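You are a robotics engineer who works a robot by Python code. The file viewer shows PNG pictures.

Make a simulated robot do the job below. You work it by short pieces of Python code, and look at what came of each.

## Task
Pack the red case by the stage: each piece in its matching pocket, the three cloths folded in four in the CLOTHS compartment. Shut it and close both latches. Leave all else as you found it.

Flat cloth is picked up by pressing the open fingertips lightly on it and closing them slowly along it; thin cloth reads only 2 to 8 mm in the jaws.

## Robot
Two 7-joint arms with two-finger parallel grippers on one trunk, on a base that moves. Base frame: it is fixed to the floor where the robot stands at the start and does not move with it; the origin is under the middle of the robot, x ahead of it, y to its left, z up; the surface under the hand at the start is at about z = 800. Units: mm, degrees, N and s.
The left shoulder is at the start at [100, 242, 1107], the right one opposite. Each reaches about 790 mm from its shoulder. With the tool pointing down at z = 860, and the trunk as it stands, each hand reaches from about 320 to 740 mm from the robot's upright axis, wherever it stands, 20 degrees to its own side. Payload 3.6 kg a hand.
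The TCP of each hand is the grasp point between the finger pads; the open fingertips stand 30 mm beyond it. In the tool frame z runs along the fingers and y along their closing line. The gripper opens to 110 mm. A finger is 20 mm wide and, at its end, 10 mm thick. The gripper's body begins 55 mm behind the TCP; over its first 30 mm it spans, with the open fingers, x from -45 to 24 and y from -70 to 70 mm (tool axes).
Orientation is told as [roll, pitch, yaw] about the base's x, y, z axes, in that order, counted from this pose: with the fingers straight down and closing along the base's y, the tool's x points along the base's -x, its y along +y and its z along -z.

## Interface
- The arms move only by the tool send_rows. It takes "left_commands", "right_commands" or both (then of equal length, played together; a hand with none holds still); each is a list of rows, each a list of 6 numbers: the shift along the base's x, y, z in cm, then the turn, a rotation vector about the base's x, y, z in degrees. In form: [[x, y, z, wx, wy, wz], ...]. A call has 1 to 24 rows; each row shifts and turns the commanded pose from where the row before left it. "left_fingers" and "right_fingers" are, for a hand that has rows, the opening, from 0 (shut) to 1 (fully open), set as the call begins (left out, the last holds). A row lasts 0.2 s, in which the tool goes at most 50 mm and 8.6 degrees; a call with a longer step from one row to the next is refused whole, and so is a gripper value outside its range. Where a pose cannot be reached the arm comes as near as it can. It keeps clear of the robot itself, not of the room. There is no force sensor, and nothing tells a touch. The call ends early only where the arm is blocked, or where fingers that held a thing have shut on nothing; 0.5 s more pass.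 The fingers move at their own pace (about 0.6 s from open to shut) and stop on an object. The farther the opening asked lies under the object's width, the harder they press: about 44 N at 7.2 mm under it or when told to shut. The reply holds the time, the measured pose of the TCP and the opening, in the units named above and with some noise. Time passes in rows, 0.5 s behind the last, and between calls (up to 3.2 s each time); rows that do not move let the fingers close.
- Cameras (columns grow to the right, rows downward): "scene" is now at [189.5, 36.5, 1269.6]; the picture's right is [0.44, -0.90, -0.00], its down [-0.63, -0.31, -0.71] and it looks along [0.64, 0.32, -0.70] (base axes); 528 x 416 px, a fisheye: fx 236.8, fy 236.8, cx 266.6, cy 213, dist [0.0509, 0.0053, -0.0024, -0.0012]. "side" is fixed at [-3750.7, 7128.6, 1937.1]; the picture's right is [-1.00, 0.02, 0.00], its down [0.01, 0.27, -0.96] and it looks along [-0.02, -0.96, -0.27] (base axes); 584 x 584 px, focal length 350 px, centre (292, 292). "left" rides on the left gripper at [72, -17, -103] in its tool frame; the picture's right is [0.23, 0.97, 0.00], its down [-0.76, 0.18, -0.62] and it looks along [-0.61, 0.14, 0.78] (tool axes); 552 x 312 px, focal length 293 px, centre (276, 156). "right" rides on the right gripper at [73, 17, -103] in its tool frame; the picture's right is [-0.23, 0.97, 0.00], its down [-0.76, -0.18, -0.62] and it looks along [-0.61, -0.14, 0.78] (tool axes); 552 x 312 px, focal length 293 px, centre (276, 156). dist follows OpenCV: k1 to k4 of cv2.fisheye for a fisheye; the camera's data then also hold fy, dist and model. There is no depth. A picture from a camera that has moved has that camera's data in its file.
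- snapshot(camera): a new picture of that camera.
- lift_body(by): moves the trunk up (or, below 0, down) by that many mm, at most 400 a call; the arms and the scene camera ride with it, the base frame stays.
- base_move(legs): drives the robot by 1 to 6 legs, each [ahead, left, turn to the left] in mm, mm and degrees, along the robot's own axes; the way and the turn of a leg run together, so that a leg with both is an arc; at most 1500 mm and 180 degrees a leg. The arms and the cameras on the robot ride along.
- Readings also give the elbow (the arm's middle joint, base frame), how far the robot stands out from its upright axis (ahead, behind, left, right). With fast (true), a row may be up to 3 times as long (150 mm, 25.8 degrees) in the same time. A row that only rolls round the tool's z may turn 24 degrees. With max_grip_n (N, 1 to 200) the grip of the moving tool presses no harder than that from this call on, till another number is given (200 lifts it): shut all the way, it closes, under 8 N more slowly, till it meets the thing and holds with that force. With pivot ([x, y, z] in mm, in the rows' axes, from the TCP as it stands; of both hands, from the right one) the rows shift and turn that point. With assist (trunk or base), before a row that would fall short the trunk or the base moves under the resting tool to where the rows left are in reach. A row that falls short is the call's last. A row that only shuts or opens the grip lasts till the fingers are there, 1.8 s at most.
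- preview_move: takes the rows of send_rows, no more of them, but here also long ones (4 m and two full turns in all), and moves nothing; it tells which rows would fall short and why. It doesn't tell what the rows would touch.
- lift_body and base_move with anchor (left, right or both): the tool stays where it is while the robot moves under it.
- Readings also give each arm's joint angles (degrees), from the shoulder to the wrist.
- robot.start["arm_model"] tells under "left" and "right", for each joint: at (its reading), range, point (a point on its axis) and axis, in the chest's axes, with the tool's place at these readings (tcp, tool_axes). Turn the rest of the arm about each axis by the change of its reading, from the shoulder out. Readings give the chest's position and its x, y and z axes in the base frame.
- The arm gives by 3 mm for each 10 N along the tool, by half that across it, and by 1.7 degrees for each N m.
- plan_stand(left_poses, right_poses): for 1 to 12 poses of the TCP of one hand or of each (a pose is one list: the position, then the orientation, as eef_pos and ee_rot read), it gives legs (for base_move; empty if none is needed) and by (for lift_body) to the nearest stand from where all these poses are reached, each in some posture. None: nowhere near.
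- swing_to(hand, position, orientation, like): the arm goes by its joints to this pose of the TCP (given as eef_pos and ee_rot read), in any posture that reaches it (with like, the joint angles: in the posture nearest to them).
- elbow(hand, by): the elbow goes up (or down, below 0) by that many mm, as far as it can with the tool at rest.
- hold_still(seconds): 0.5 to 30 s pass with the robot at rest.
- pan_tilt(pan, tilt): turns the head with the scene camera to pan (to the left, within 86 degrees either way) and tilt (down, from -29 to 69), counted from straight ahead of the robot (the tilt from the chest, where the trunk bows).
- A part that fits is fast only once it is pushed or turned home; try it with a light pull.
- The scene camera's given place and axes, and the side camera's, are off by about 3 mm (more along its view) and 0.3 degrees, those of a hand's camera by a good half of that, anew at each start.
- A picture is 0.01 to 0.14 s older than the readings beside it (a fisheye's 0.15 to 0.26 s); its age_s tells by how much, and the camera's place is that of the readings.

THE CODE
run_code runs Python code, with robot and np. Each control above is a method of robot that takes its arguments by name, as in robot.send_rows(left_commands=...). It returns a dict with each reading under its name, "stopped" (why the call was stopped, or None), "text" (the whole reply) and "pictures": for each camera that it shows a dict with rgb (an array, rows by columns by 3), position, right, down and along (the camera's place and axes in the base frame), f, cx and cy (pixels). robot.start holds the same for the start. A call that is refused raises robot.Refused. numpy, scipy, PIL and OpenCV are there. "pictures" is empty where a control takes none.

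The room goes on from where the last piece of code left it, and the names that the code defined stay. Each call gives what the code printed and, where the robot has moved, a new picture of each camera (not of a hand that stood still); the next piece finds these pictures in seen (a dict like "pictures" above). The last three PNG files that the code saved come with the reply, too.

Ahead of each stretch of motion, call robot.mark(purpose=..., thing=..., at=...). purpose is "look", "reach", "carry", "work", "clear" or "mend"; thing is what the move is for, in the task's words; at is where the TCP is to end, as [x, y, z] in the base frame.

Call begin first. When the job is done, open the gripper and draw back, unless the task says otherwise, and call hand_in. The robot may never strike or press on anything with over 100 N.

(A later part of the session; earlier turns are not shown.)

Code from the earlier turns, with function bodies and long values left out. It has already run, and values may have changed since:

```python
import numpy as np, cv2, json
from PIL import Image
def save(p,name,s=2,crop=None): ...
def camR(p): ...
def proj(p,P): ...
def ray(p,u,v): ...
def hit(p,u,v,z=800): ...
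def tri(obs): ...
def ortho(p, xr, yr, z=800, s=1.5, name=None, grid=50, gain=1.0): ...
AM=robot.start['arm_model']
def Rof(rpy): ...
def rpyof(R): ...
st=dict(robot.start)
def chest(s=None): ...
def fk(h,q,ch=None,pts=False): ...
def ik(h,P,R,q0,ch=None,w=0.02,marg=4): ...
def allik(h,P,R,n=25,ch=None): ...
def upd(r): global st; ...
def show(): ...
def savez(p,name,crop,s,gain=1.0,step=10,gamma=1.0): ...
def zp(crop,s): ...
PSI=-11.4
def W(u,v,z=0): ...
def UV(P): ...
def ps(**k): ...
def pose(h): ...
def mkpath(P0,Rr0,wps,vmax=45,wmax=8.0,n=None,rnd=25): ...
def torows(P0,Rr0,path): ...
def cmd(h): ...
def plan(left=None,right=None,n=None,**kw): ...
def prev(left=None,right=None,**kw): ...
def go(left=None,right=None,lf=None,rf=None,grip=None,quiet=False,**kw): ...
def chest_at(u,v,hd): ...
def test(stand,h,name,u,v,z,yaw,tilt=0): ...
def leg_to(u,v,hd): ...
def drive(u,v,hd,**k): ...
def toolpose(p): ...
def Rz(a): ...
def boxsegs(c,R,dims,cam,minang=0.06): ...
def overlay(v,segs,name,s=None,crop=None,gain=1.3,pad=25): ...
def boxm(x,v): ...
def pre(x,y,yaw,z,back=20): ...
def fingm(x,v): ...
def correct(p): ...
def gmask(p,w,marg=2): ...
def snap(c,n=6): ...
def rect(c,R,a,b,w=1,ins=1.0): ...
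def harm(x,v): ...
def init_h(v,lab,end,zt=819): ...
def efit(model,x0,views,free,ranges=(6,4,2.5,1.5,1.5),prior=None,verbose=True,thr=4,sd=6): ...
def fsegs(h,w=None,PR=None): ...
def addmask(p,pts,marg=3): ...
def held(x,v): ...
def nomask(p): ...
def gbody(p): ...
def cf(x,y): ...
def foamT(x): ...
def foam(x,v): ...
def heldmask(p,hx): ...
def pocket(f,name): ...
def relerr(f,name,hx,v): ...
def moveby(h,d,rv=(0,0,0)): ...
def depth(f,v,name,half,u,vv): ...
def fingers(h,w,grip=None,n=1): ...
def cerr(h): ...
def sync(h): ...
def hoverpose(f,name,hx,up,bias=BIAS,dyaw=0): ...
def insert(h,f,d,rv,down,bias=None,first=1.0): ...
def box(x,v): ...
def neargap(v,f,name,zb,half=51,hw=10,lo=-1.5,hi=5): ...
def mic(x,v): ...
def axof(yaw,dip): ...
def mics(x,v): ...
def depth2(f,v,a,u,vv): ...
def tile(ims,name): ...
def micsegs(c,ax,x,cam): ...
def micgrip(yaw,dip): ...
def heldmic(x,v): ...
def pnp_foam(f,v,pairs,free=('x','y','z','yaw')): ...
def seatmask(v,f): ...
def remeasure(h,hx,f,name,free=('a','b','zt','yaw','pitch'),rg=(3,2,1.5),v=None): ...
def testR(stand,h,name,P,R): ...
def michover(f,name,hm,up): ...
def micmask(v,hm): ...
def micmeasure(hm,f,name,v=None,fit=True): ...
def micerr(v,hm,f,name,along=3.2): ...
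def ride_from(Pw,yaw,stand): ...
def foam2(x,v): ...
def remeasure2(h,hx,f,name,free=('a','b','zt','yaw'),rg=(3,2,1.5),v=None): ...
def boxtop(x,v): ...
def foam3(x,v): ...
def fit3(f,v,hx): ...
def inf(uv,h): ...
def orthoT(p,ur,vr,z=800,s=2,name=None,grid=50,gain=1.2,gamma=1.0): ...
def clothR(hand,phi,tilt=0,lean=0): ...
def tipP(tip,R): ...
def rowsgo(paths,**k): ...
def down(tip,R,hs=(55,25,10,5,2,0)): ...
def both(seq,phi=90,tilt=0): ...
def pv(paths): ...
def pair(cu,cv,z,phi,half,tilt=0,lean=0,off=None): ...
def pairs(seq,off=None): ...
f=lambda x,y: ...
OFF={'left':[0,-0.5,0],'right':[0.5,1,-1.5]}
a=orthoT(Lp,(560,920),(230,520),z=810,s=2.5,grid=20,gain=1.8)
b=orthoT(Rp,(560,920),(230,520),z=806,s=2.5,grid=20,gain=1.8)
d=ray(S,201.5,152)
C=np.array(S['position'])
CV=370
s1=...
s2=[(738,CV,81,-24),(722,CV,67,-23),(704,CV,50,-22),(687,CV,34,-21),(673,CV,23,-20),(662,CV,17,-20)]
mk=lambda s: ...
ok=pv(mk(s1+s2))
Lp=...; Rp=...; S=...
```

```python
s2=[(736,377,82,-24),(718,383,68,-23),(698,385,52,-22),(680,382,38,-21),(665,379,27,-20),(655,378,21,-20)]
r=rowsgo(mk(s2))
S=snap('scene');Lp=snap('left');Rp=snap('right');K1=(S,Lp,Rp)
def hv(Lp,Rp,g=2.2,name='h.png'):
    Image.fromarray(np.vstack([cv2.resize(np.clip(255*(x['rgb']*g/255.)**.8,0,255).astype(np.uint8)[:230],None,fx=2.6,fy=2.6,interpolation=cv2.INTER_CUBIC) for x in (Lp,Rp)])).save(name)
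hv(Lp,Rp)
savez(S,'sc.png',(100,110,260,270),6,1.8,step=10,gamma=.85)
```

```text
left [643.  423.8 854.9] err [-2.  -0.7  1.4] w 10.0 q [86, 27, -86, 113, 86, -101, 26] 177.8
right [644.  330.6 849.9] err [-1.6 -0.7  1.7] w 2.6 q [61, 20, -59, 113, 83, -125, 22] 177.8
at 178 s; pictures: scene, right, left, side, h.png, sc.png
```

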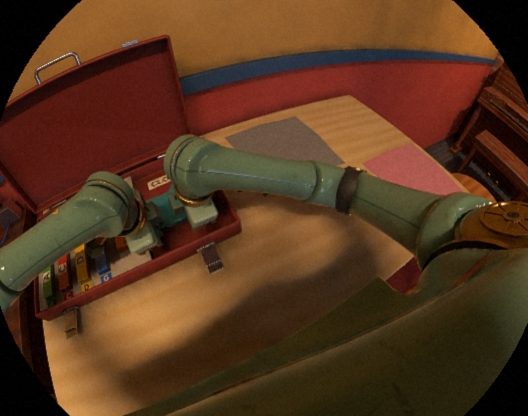

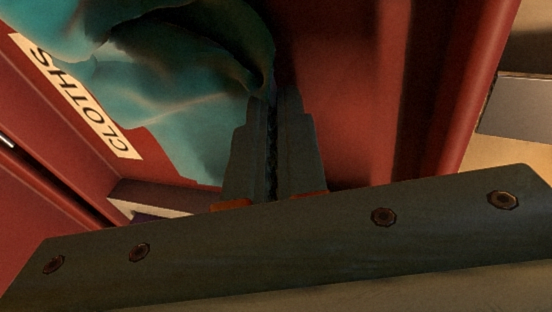

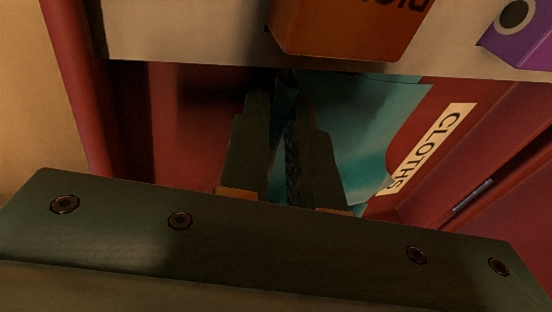

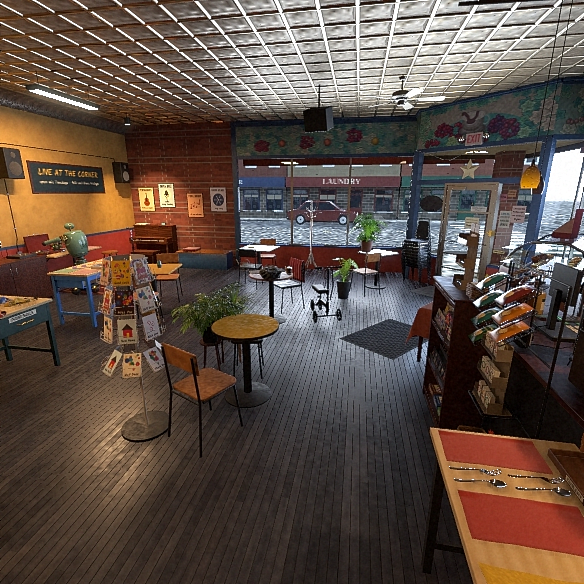

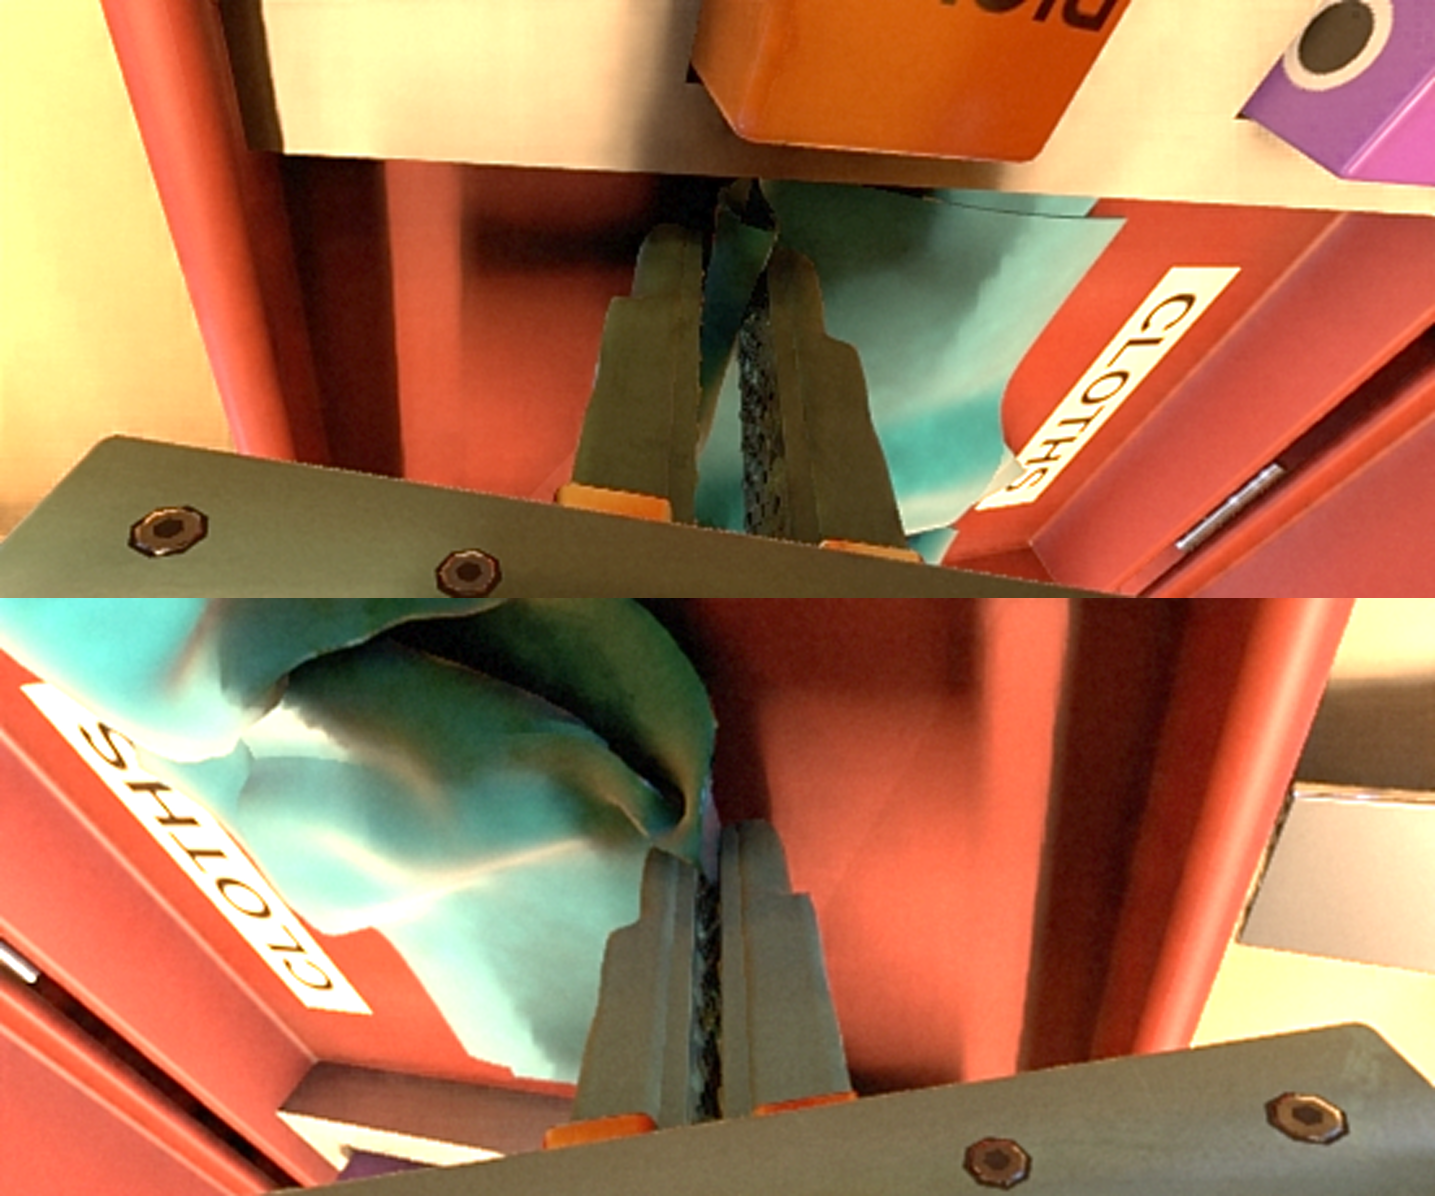

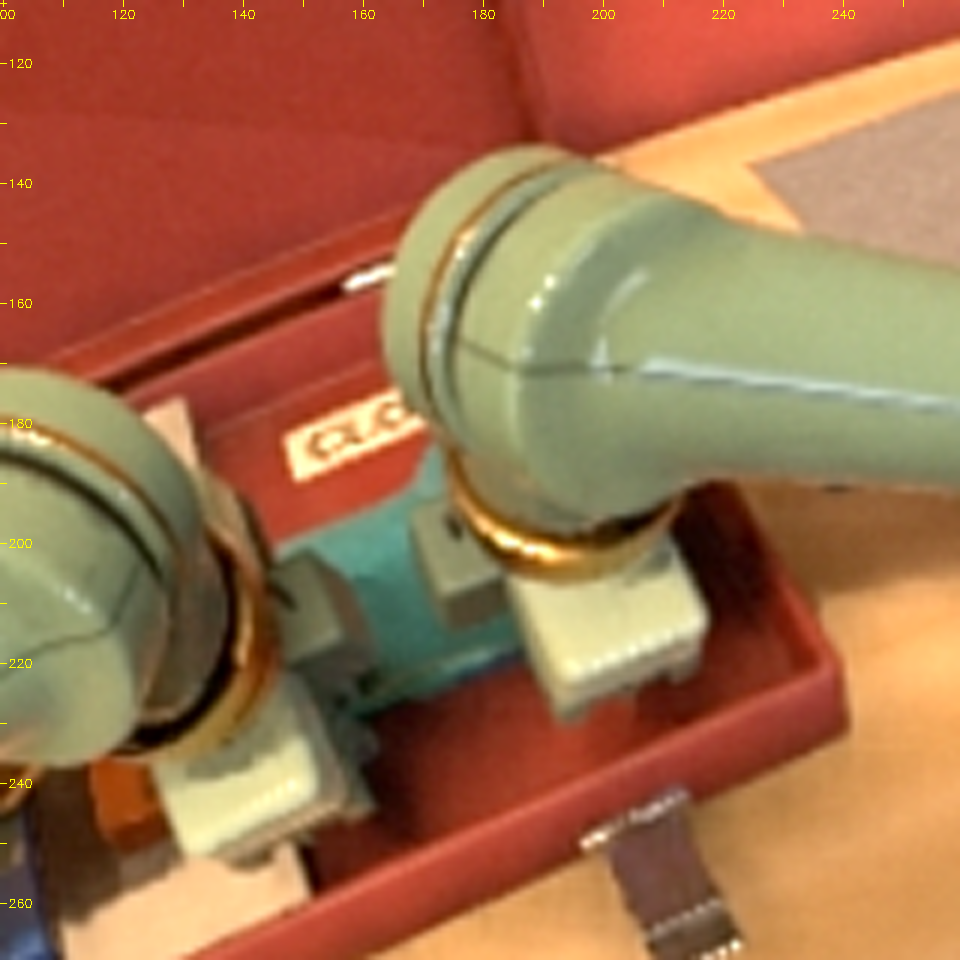

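```python
print(UV(Lp['position']).round(0),UV(Rp['position']).round(0))
for k,(a,b) in {'c1':((395,180),(122,129)),'c2':((433,84),(181,176)),'c3':((395,180),(95,55)),'c4':((366,203),(85,62))}.items():
    X,e=tri([(Lp,*a),(Rp,*b)]);print(k,UV(X).round(0),e)
savez(Lp,'h.png',(260,50,480,230),7,1.9,step=10,gamma=.8)
savez(Rp,'a.png',(0,0,300,200),5.5,1.7,step=10,gamma=.8)
```

```text
[596. 510. 936.] [599. 245. 929.]
c1 [771. 349. 834.] [array([-5. , -3.6]), array([-6.3,  4.1])]
c2 [774. 424. 812.] [array([-1.4, -0.8]), array([-1.1,  0.6])]
c3 [802. 315. 806.] [array([-12.6,  -7.5]), array([-17.9,  11. ])]
c4 [770. 304. 826.] [array([-4.7, -3.5]), array([-8.7,  4.6])]
at 178 s; pictures: h.png, a.png
```

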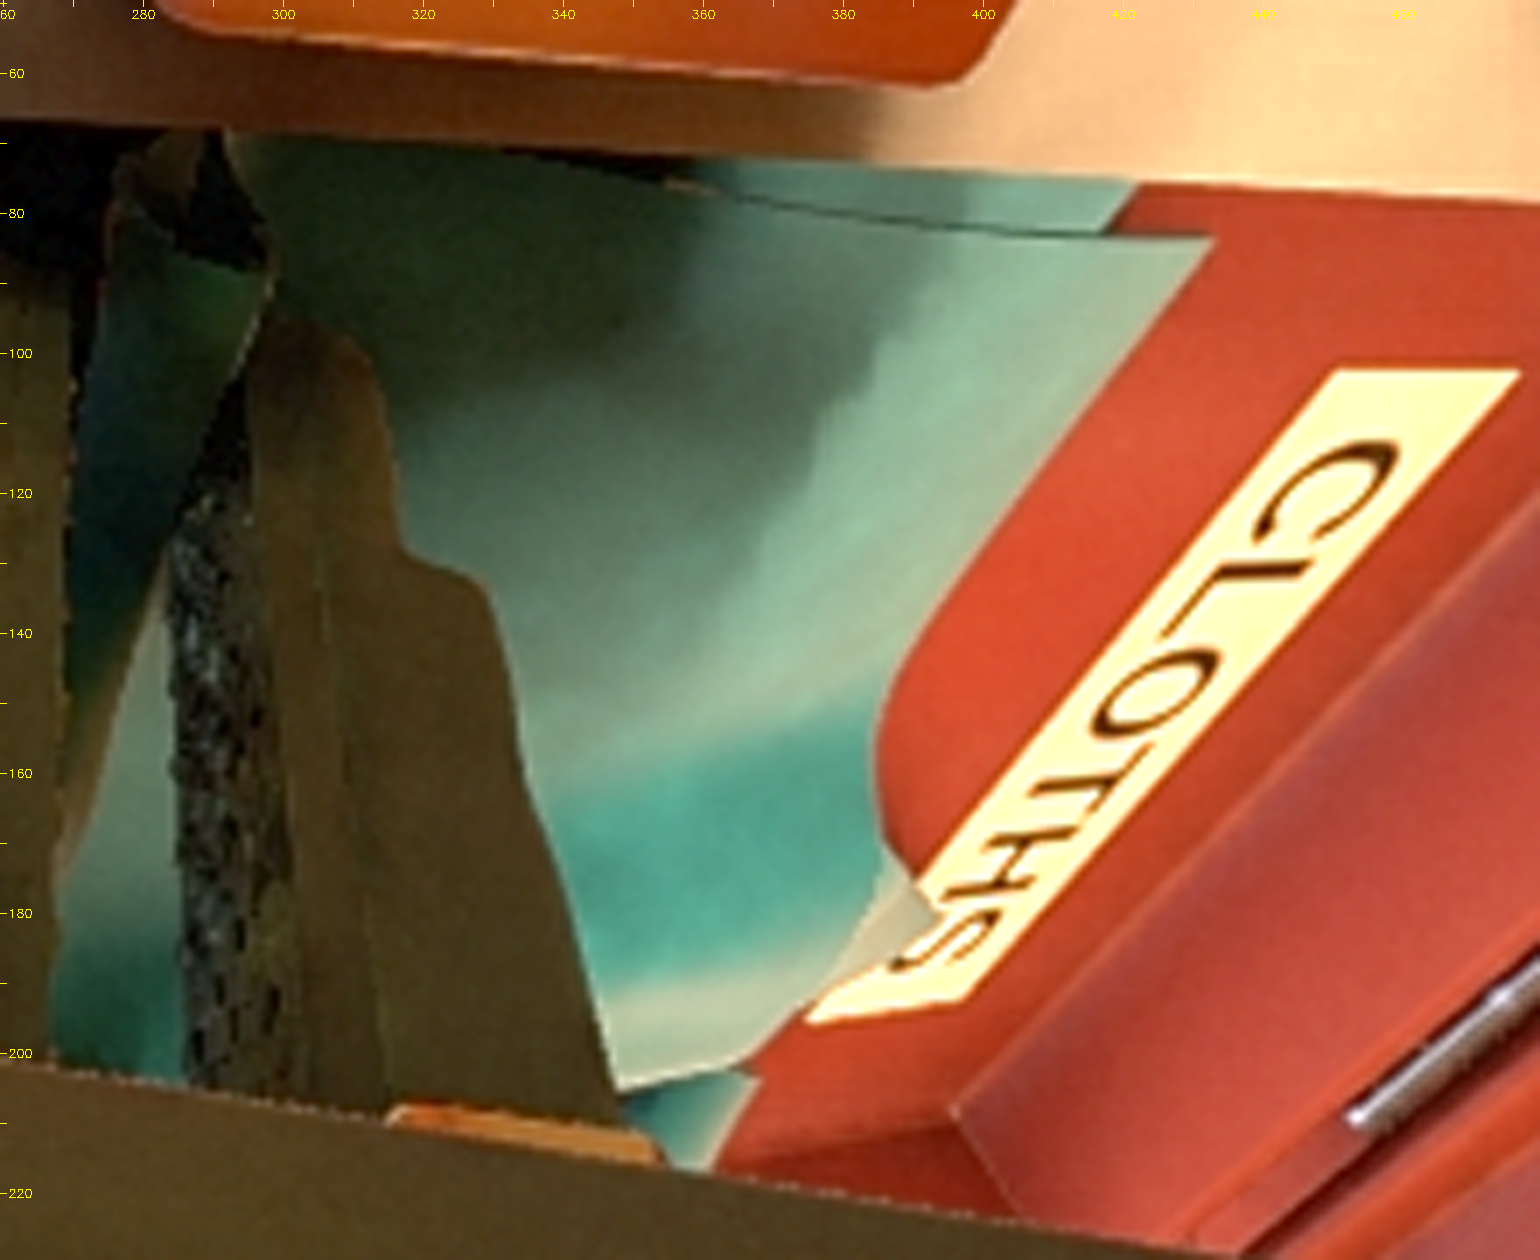

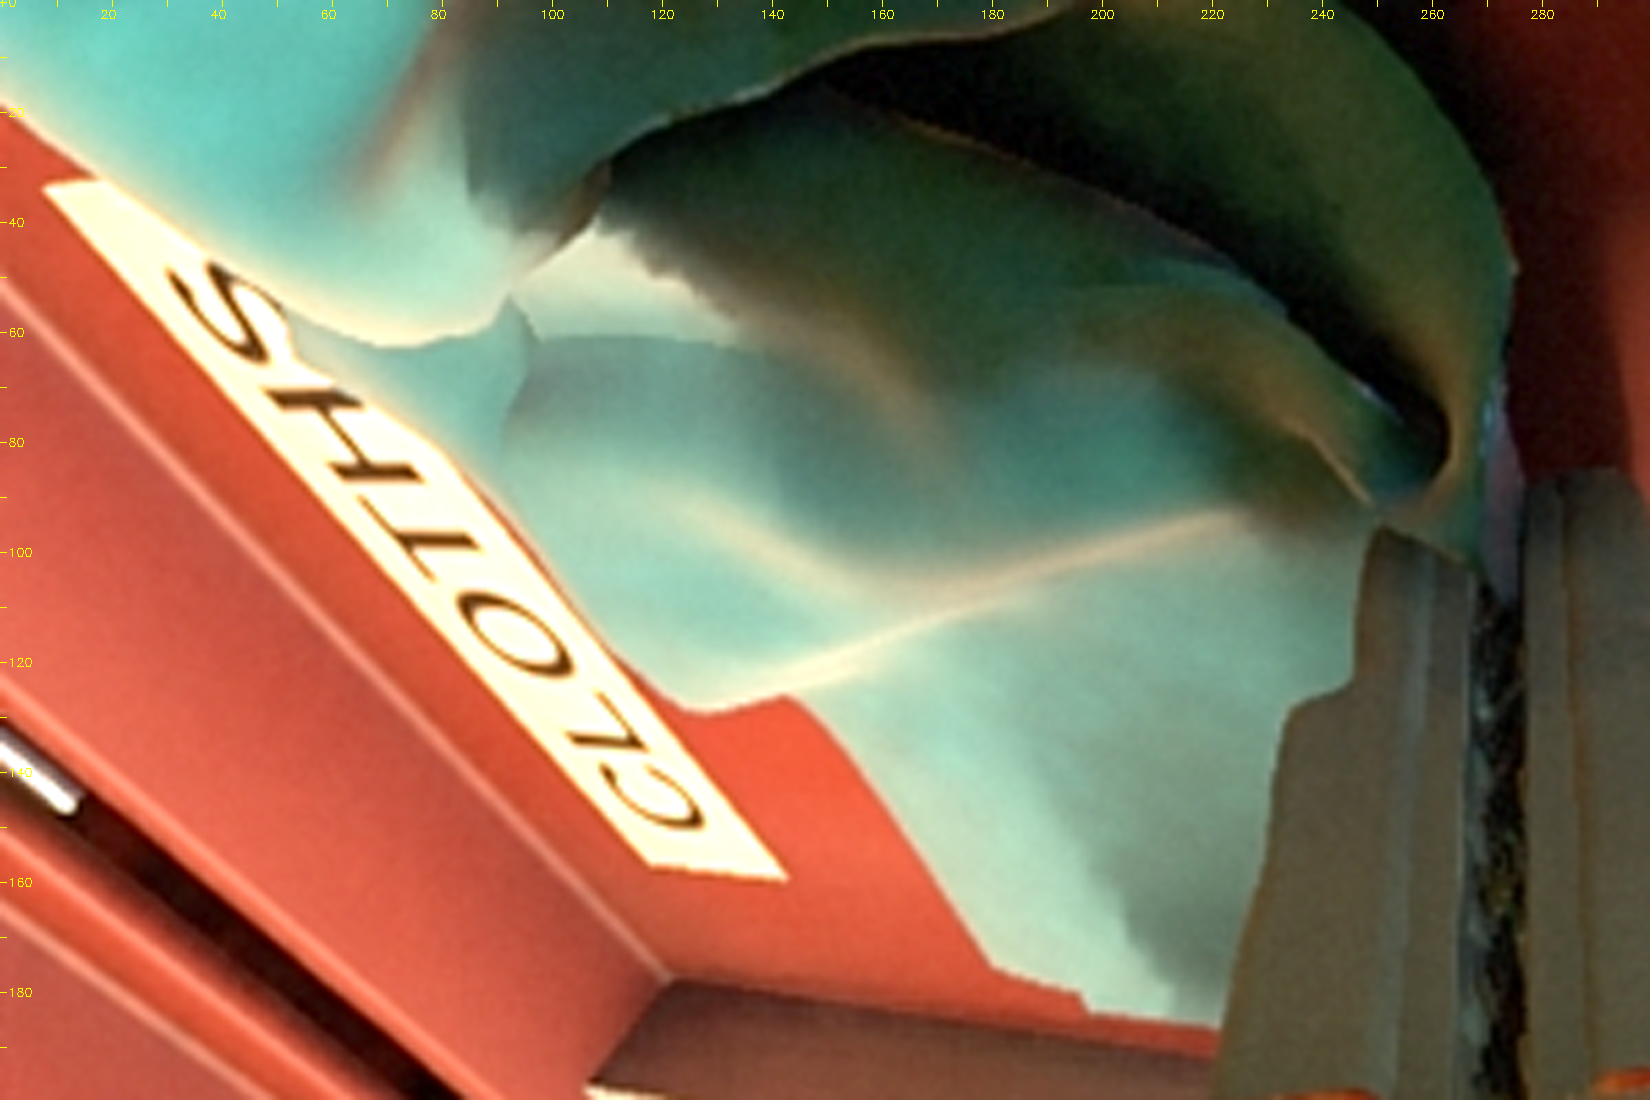

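```python
robot.mark(purpose='clear',thing='teal cloth',at=[float(x) for x in W(720,255,990)])
mkr=lambda s:{'right':mk(s)['right']}
r=rowsgo(mkr([(654,378,22,-20),(652,378,22,-20),(644,376,24,-18),(636,372,36,-15),(634,366,62,-12)]),right_fingers=26/110)
R=clothR('right',90,0,0)
r=go(right=[(W(660,290,960),clothR('right',90,3,-6)),(W(715,255,990),R)],rf=100)
S=snap('scene');Rp=snap('right');Lp=snap('left')
savez(S,'sc.png',(100,110,260,270),6,1.8,step=10,gamma=.85)
savez(Rp,'h.png',(0,0,552,260),3,1.8,step=20,gamma=.85)
```

```text
right [627.1 318.9 891.4] err [-1.3 -0.5  1. ] w 25.5 q [71, 23, -59, 114, 104, -131, 32] 180.0
right [750.6, 107.8, 990.6] [0.0, 0.1, 78.6] err [-0.7 -0.8  0.6] w 100.5 q [96, 23, -66, 84, 136, -141, 23] t 181.4
at 181 s; pictures: scene, right, side, sc.png, h.png
```

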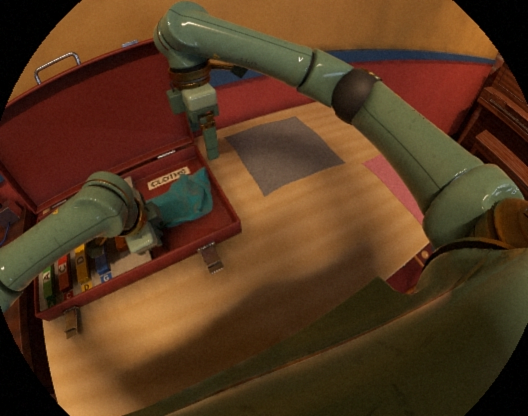

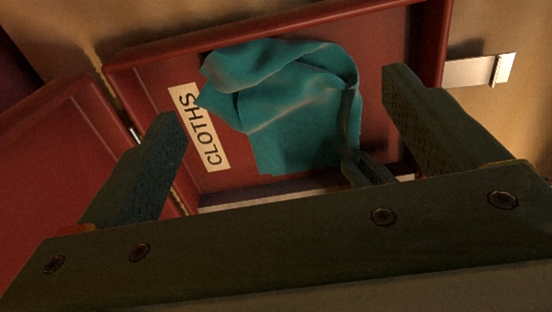

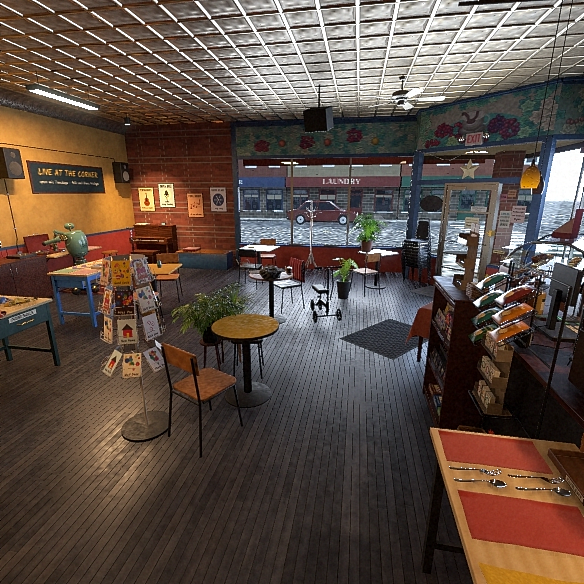

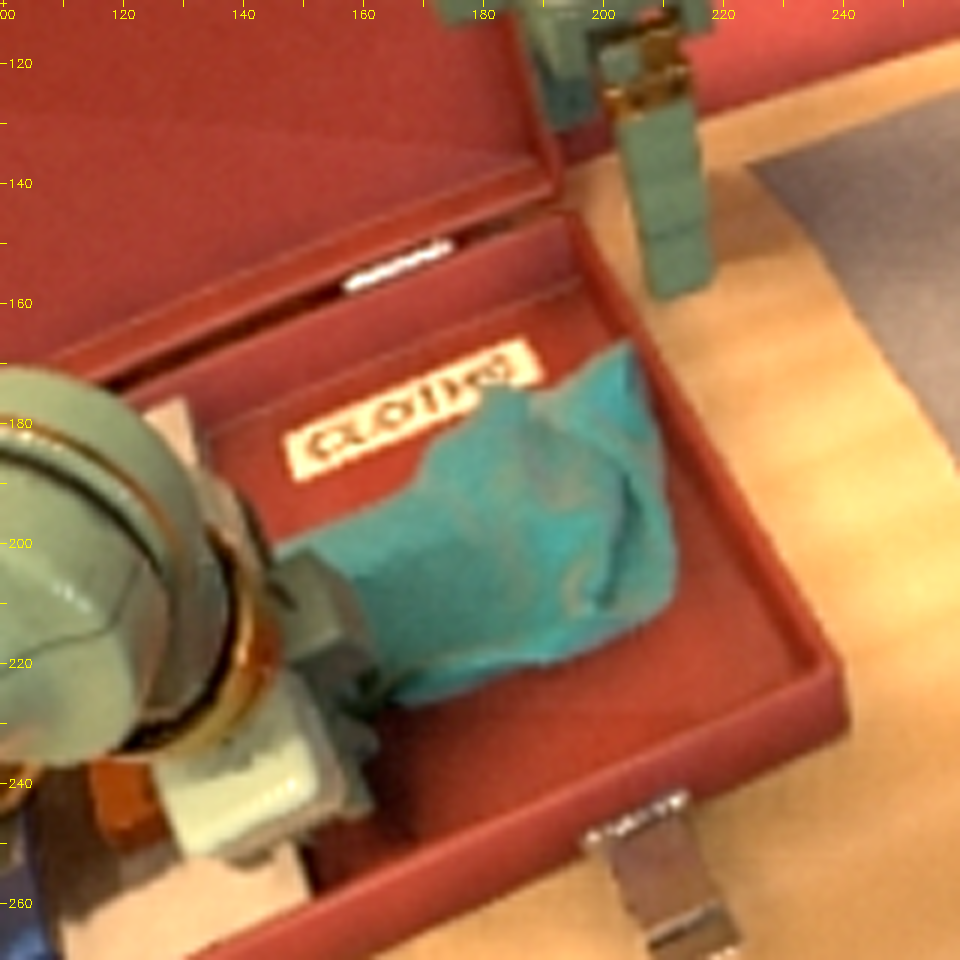

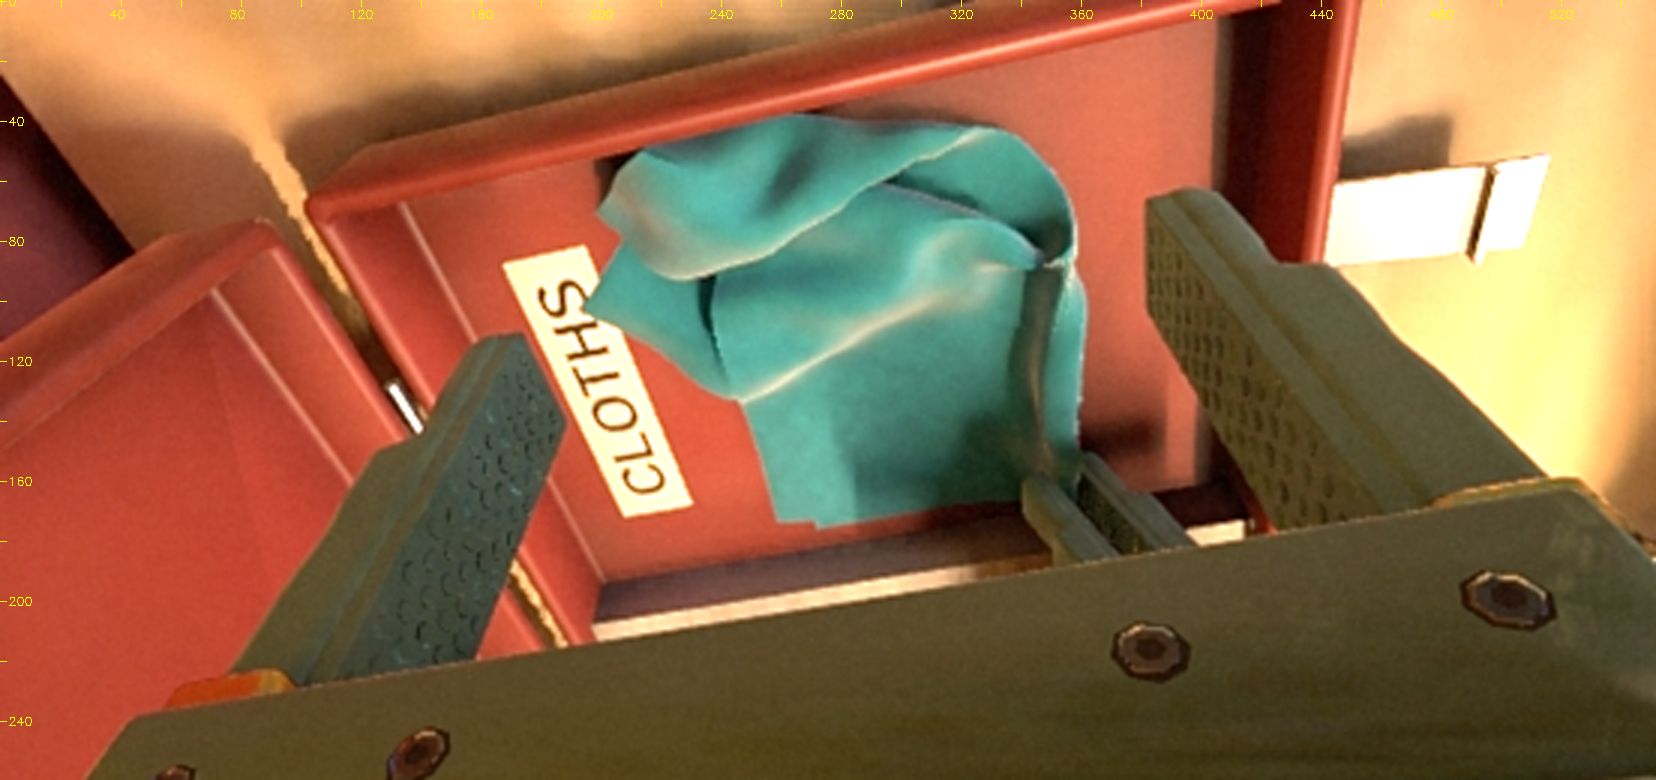

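```python
robot.mark(purpose='mend',thing='teal cloth',at=[float(x) for x in st['left_eef_pos']])
r=fingers('left',0,grip=200,n=2)
Lp=snap('left');savez(Lp,'h.png',(230,50,350,210),7,3.5,step=10,gamma=.7)
orthoT(Rp,(600,880),(230,470),z=815,s=4,grid=20,gain=1.8,name='a.png')
```

```text
left w 7.7 [713.7, 288.4, 854.5] t 181.9
at 182 s; pictures: scene, side, h.png, a.png
```

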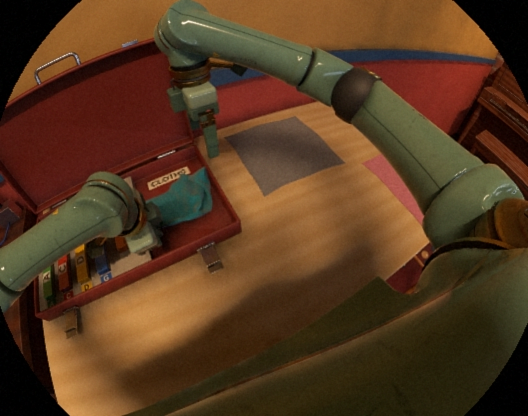

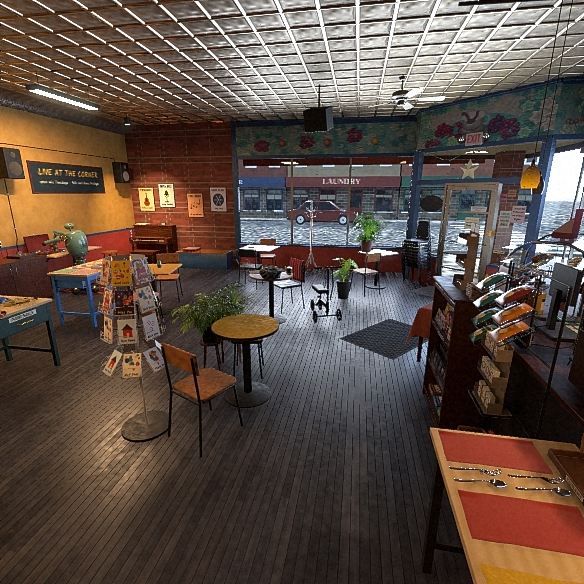

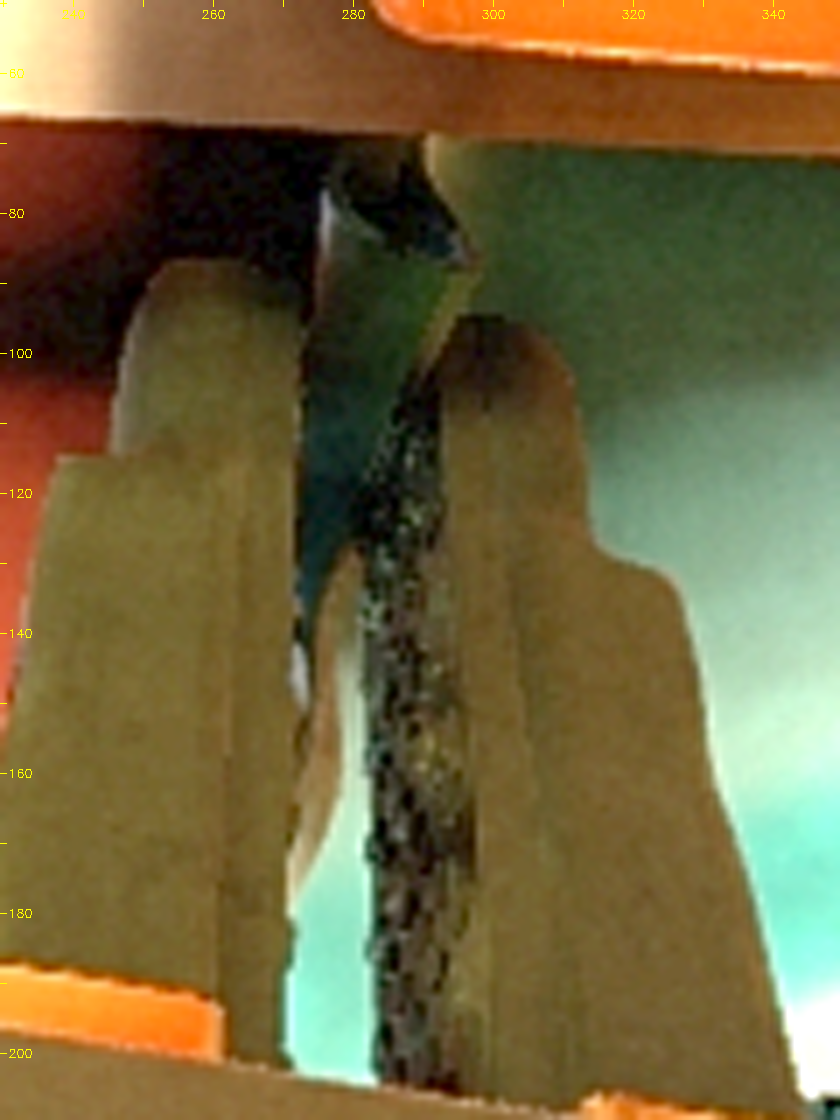

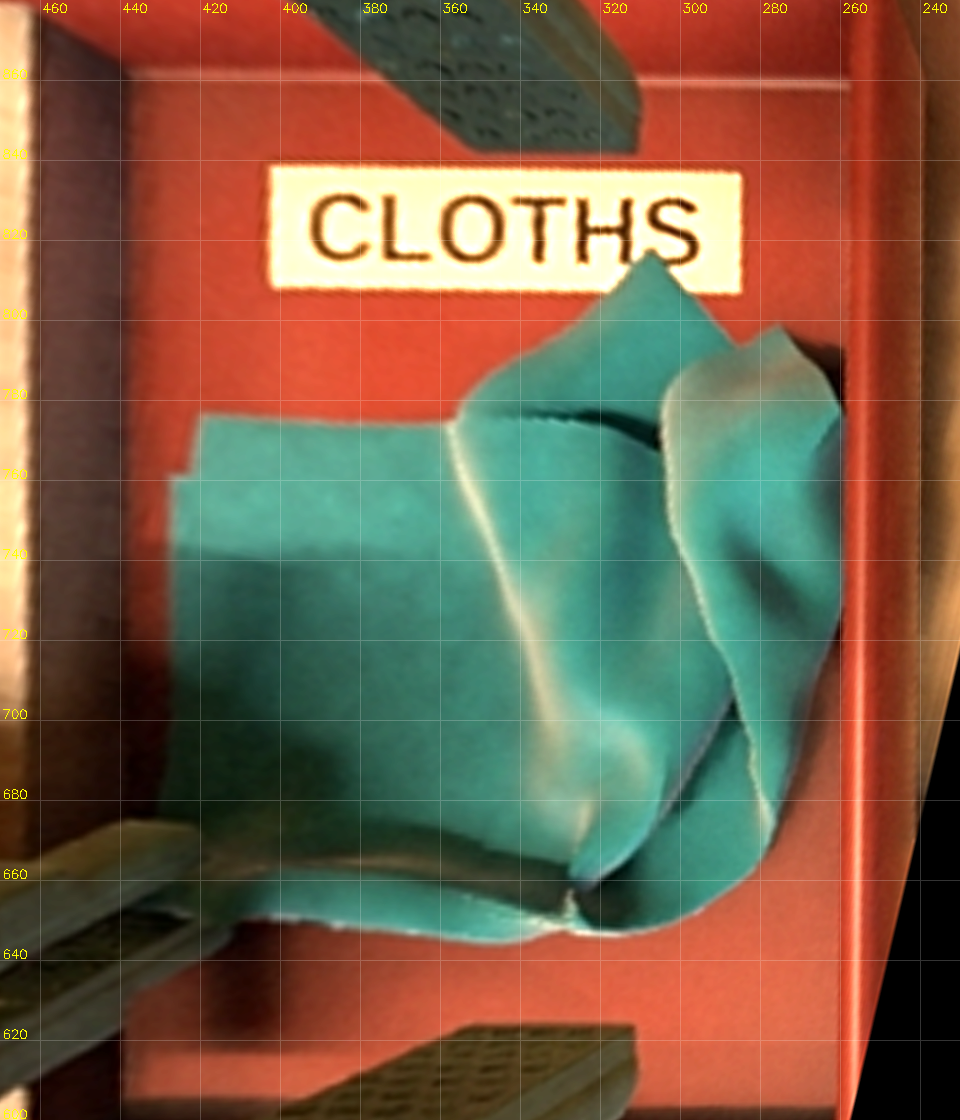

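```python
def hp(h,u,v,z,phi=90,tilt=0,lean=0):
    R=clothR(h,phi,tilt,lean);return (tipP(W(u,v,z),R),R)
wl=[hp('left',690,400,930,90,8,-22),hp('left',690,380,1060,90,12,-32),hp('left',610,345,1150,90,15,-38)]
wr=[hp('right',640,120,990,70,0,0),hp('right',590,60,980,50,0,0)]
t=prev(left=wl,right=wr)
for s in[(517,-31,1150,90,15,-38),(480,-60,1090,90,20,-25),(480,60,1000,90,15,-10),(480,200,930,90,0,0)]:
    testR((42,-10,0),'left',s,*hp('left',*s))
print(AM['left']['range'])
```

```text
10 every row is in reach
(42, -10, 0) left (517, -31, 1150, 90, 15, -38) [ 131.   19.  -77.  112.  118. -105.   35.] 0.0 0.0
(42, -10, 0) left (480, -60, 1090, 90, 20, -25) [124.  17. -77. 115. 119. -99.  37.] 0.0 0.0
(42, -10, 0) left (480, 60, 1000, 90, 15, -10) [ 113.   37.  -80.  123.  127. -100.   27.] 0.0 0.0
(42, -10, 0) left (480, 200, 930, 90, 0, 0) [ 109.   52.  -89.  122.  134. -114.   17.] 0.0 0.0
[[-66.0, 170.0], [-23.0, 147.0], [-147.0, 147.0], [2.0, 144.0], [-164.0, 164.0], [-164.0, 164.0], [-172.0, 172.0]]
at 182 s; pictures: scene, side
```

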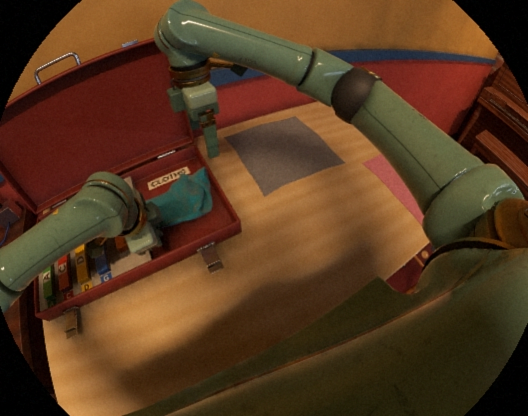

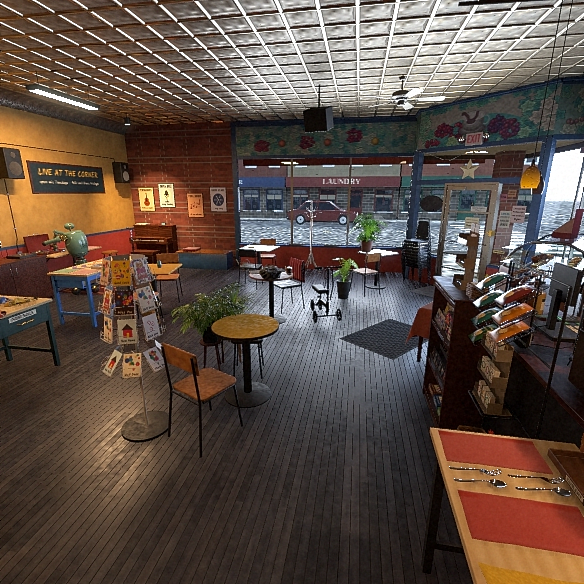

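```python
wr=[hp('right',650,150,975,90,20,0),hp('right',600,110,965,90,35,0)]
robot.mark(purpose='mend',thing='teal cloth',at=[float(x) for x in wl[-1][0]])
if 'short' not in prev(left=wl,right=wr,vmax=38):
    r=go(left=wl,right=wr,vmax=38)
S=snap('scene');Rp=snap('right');Lp=snap('left')
savez(S,'sc.png',(20,20,300,300),4,1.6,step=10,gamma=.85)
hv(Lp,Rp,1.6)
```

```text
12 every row is in reach
left [648.3, 228.7, 1173.6] [38.9, -12.0, -110.8] err [-1.9 -0.1  0.8] w 2.6 q [130, 16, -74, 113, 120, -111, 40] t 184.8
right [606.0, -28.0, 991.4] [0.1, -35.0, 78.8] err [-0.5 -0.4  1.8] w 100.5 q [58, 66, -27, 112, 146, -112, -12] t 184.8
at 185 s; pictures: scene, right, left, side, sc.png, h.png
```

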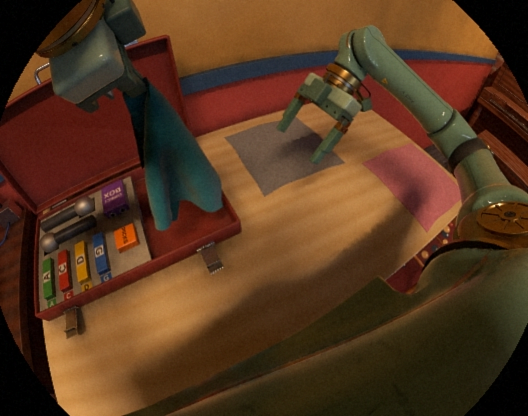

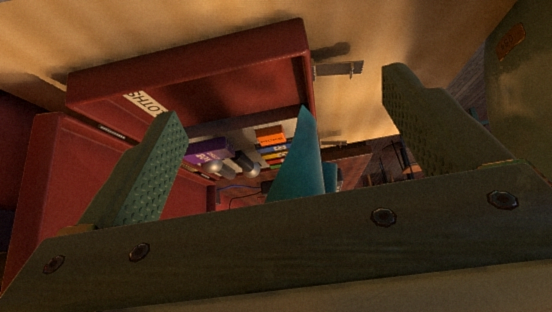

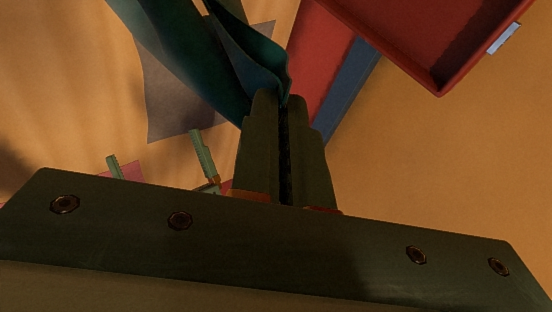

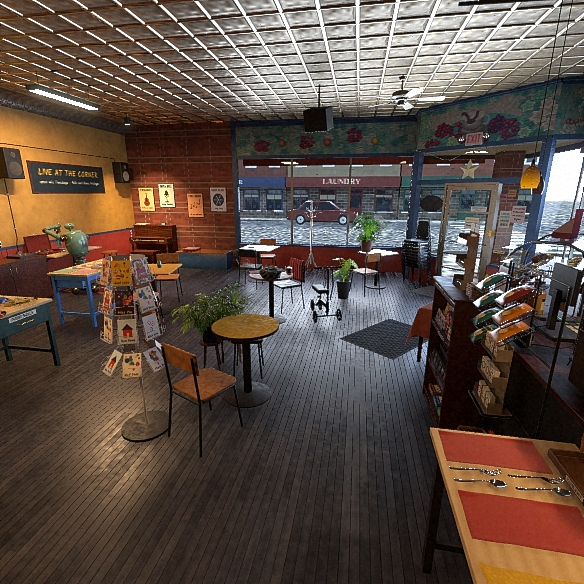

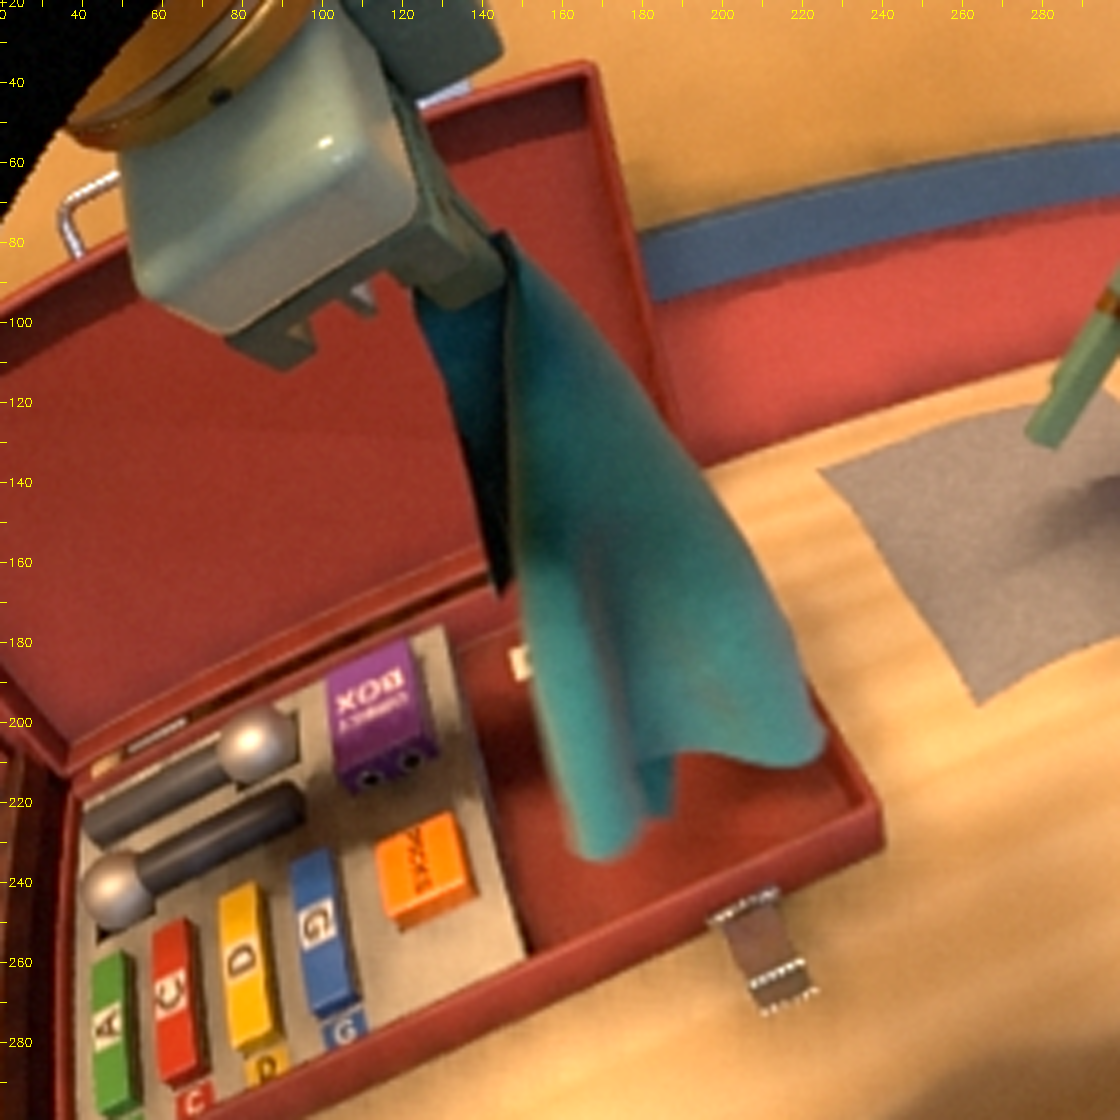

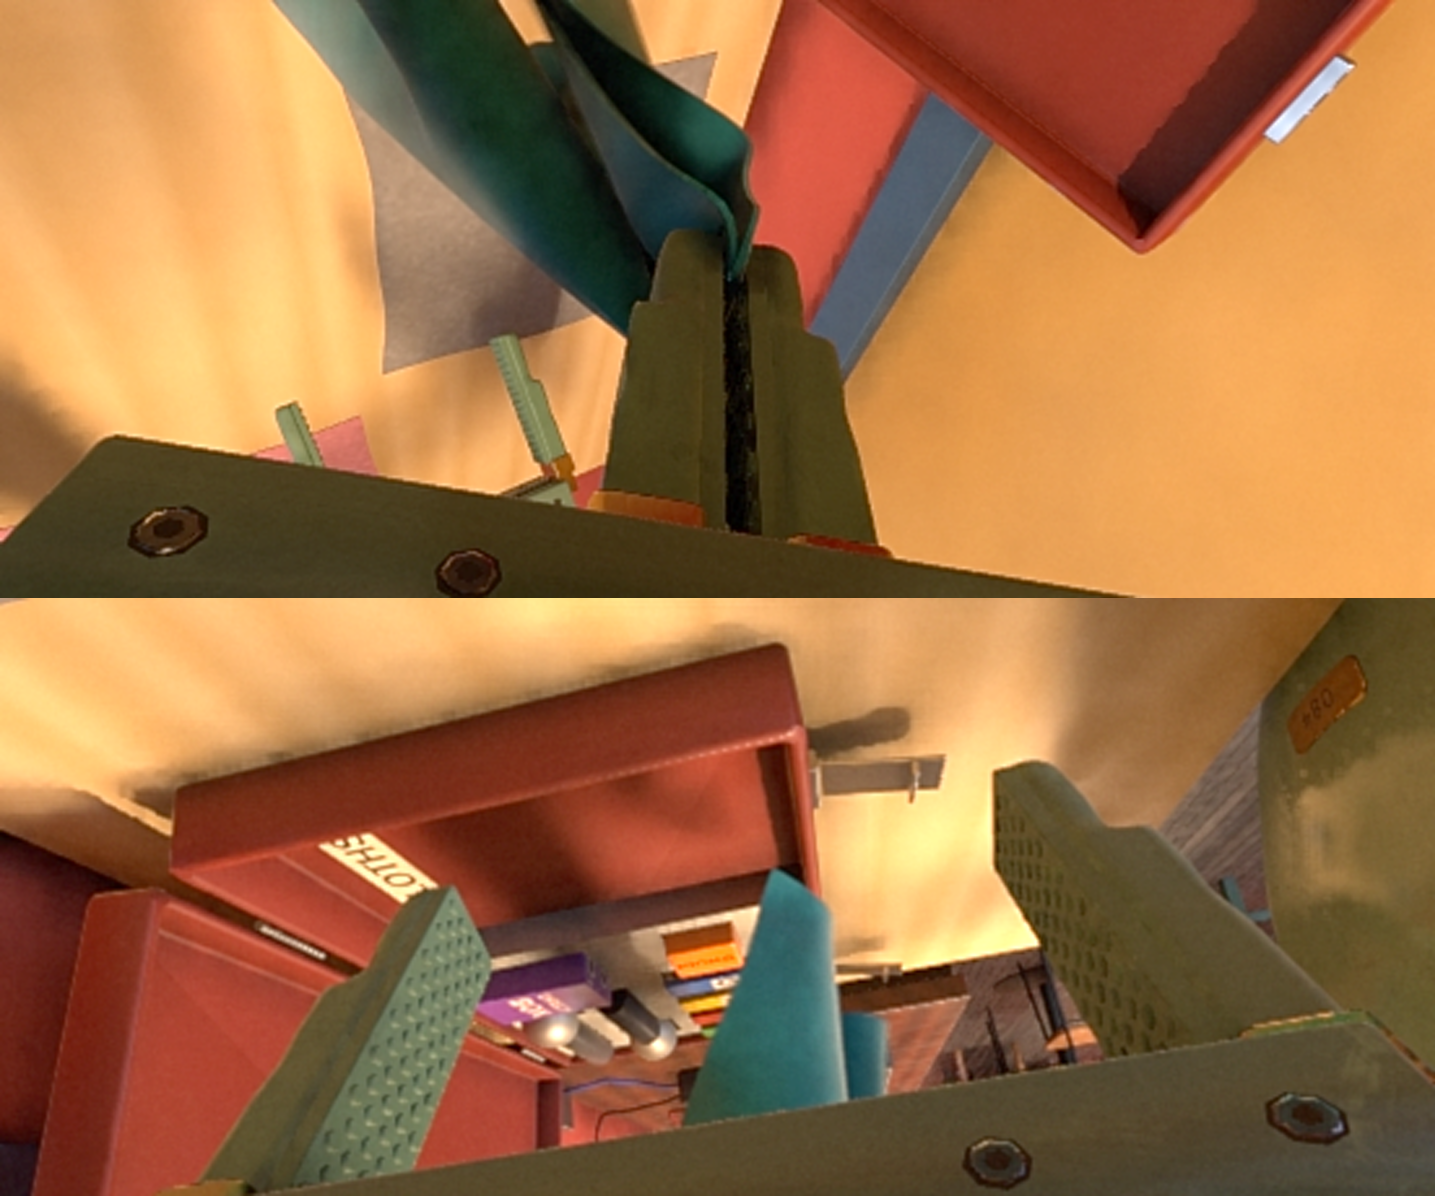

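```python
wl=[hp('left',595,330,1155,45,2,-36),hp('left',583,316,1155,0,-10,-35)]
wr=[hp('right',590,100,962,90,46,0)]
for s in[(490,-60,1155,0,-10,-35),(490,50,1020,0,-10,-35),(490,200,930,0,-5,-30)]:
    testR((42,-10,0),'left',s,*hp('left',*s))
if 'short' not in prev(left=wl,right=wr):
    r=go(left=wl,right=wr)
    r=drive(42,-10,0)
S=snap('scene');Rp=snap('right');Lp=snap('left')
savez(S,'sc.png',(60,20,340,300),4,1.5,step=10,gamma=.85)
hv(Lp,Rp,1.6)
for h in('left','right'):
    P,R=pose(h);print(h,UV(P+30*R[:,2]).round(1))
```

```text
(42, -10, 0) left (490, -60, 1155, 0, -10, -35) [ 110.   16.  -54.  103.  131. -110.  -51.] 0.0 0.0
(42, -10, 0) left (490, 50, 1020, 0, -10, -35) [ 89.  42. -55. 125. 121. -97. -67.] 0.0 0.0
(42, -10, 0) left (490, 200, 930, 0, -5, -30) [  82.   69.  -63.  123.  128.  -87. -103.] 0.0 0.0
12 every row is in reach
left [629.8, 212.1, 1180.7] [35.8, 8.2, 174.5] err [-2.4 -0.1  1.5] w 2.6 q [107, 11, -49, 105, 130, -118, -43] t 191.7
right [592.6, -40.3, 983.5] [-0.2, -45.6, 78.8] err [-1.3 -0.6  0.7] w 100.5 q [43, 70, -17, 110, 151, -104, -26] t 191.7
leg [-9.410e+01 -3.763e+02 -3.000e-01] now u,v,hd [47.3 -8.8] 0.1
left [ 488.1  -60.4 1156.1]
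right [ 494.8 -276.9  961.3]
at 196 s; pictures: scene, right, left, side, sc.png, h.png
```

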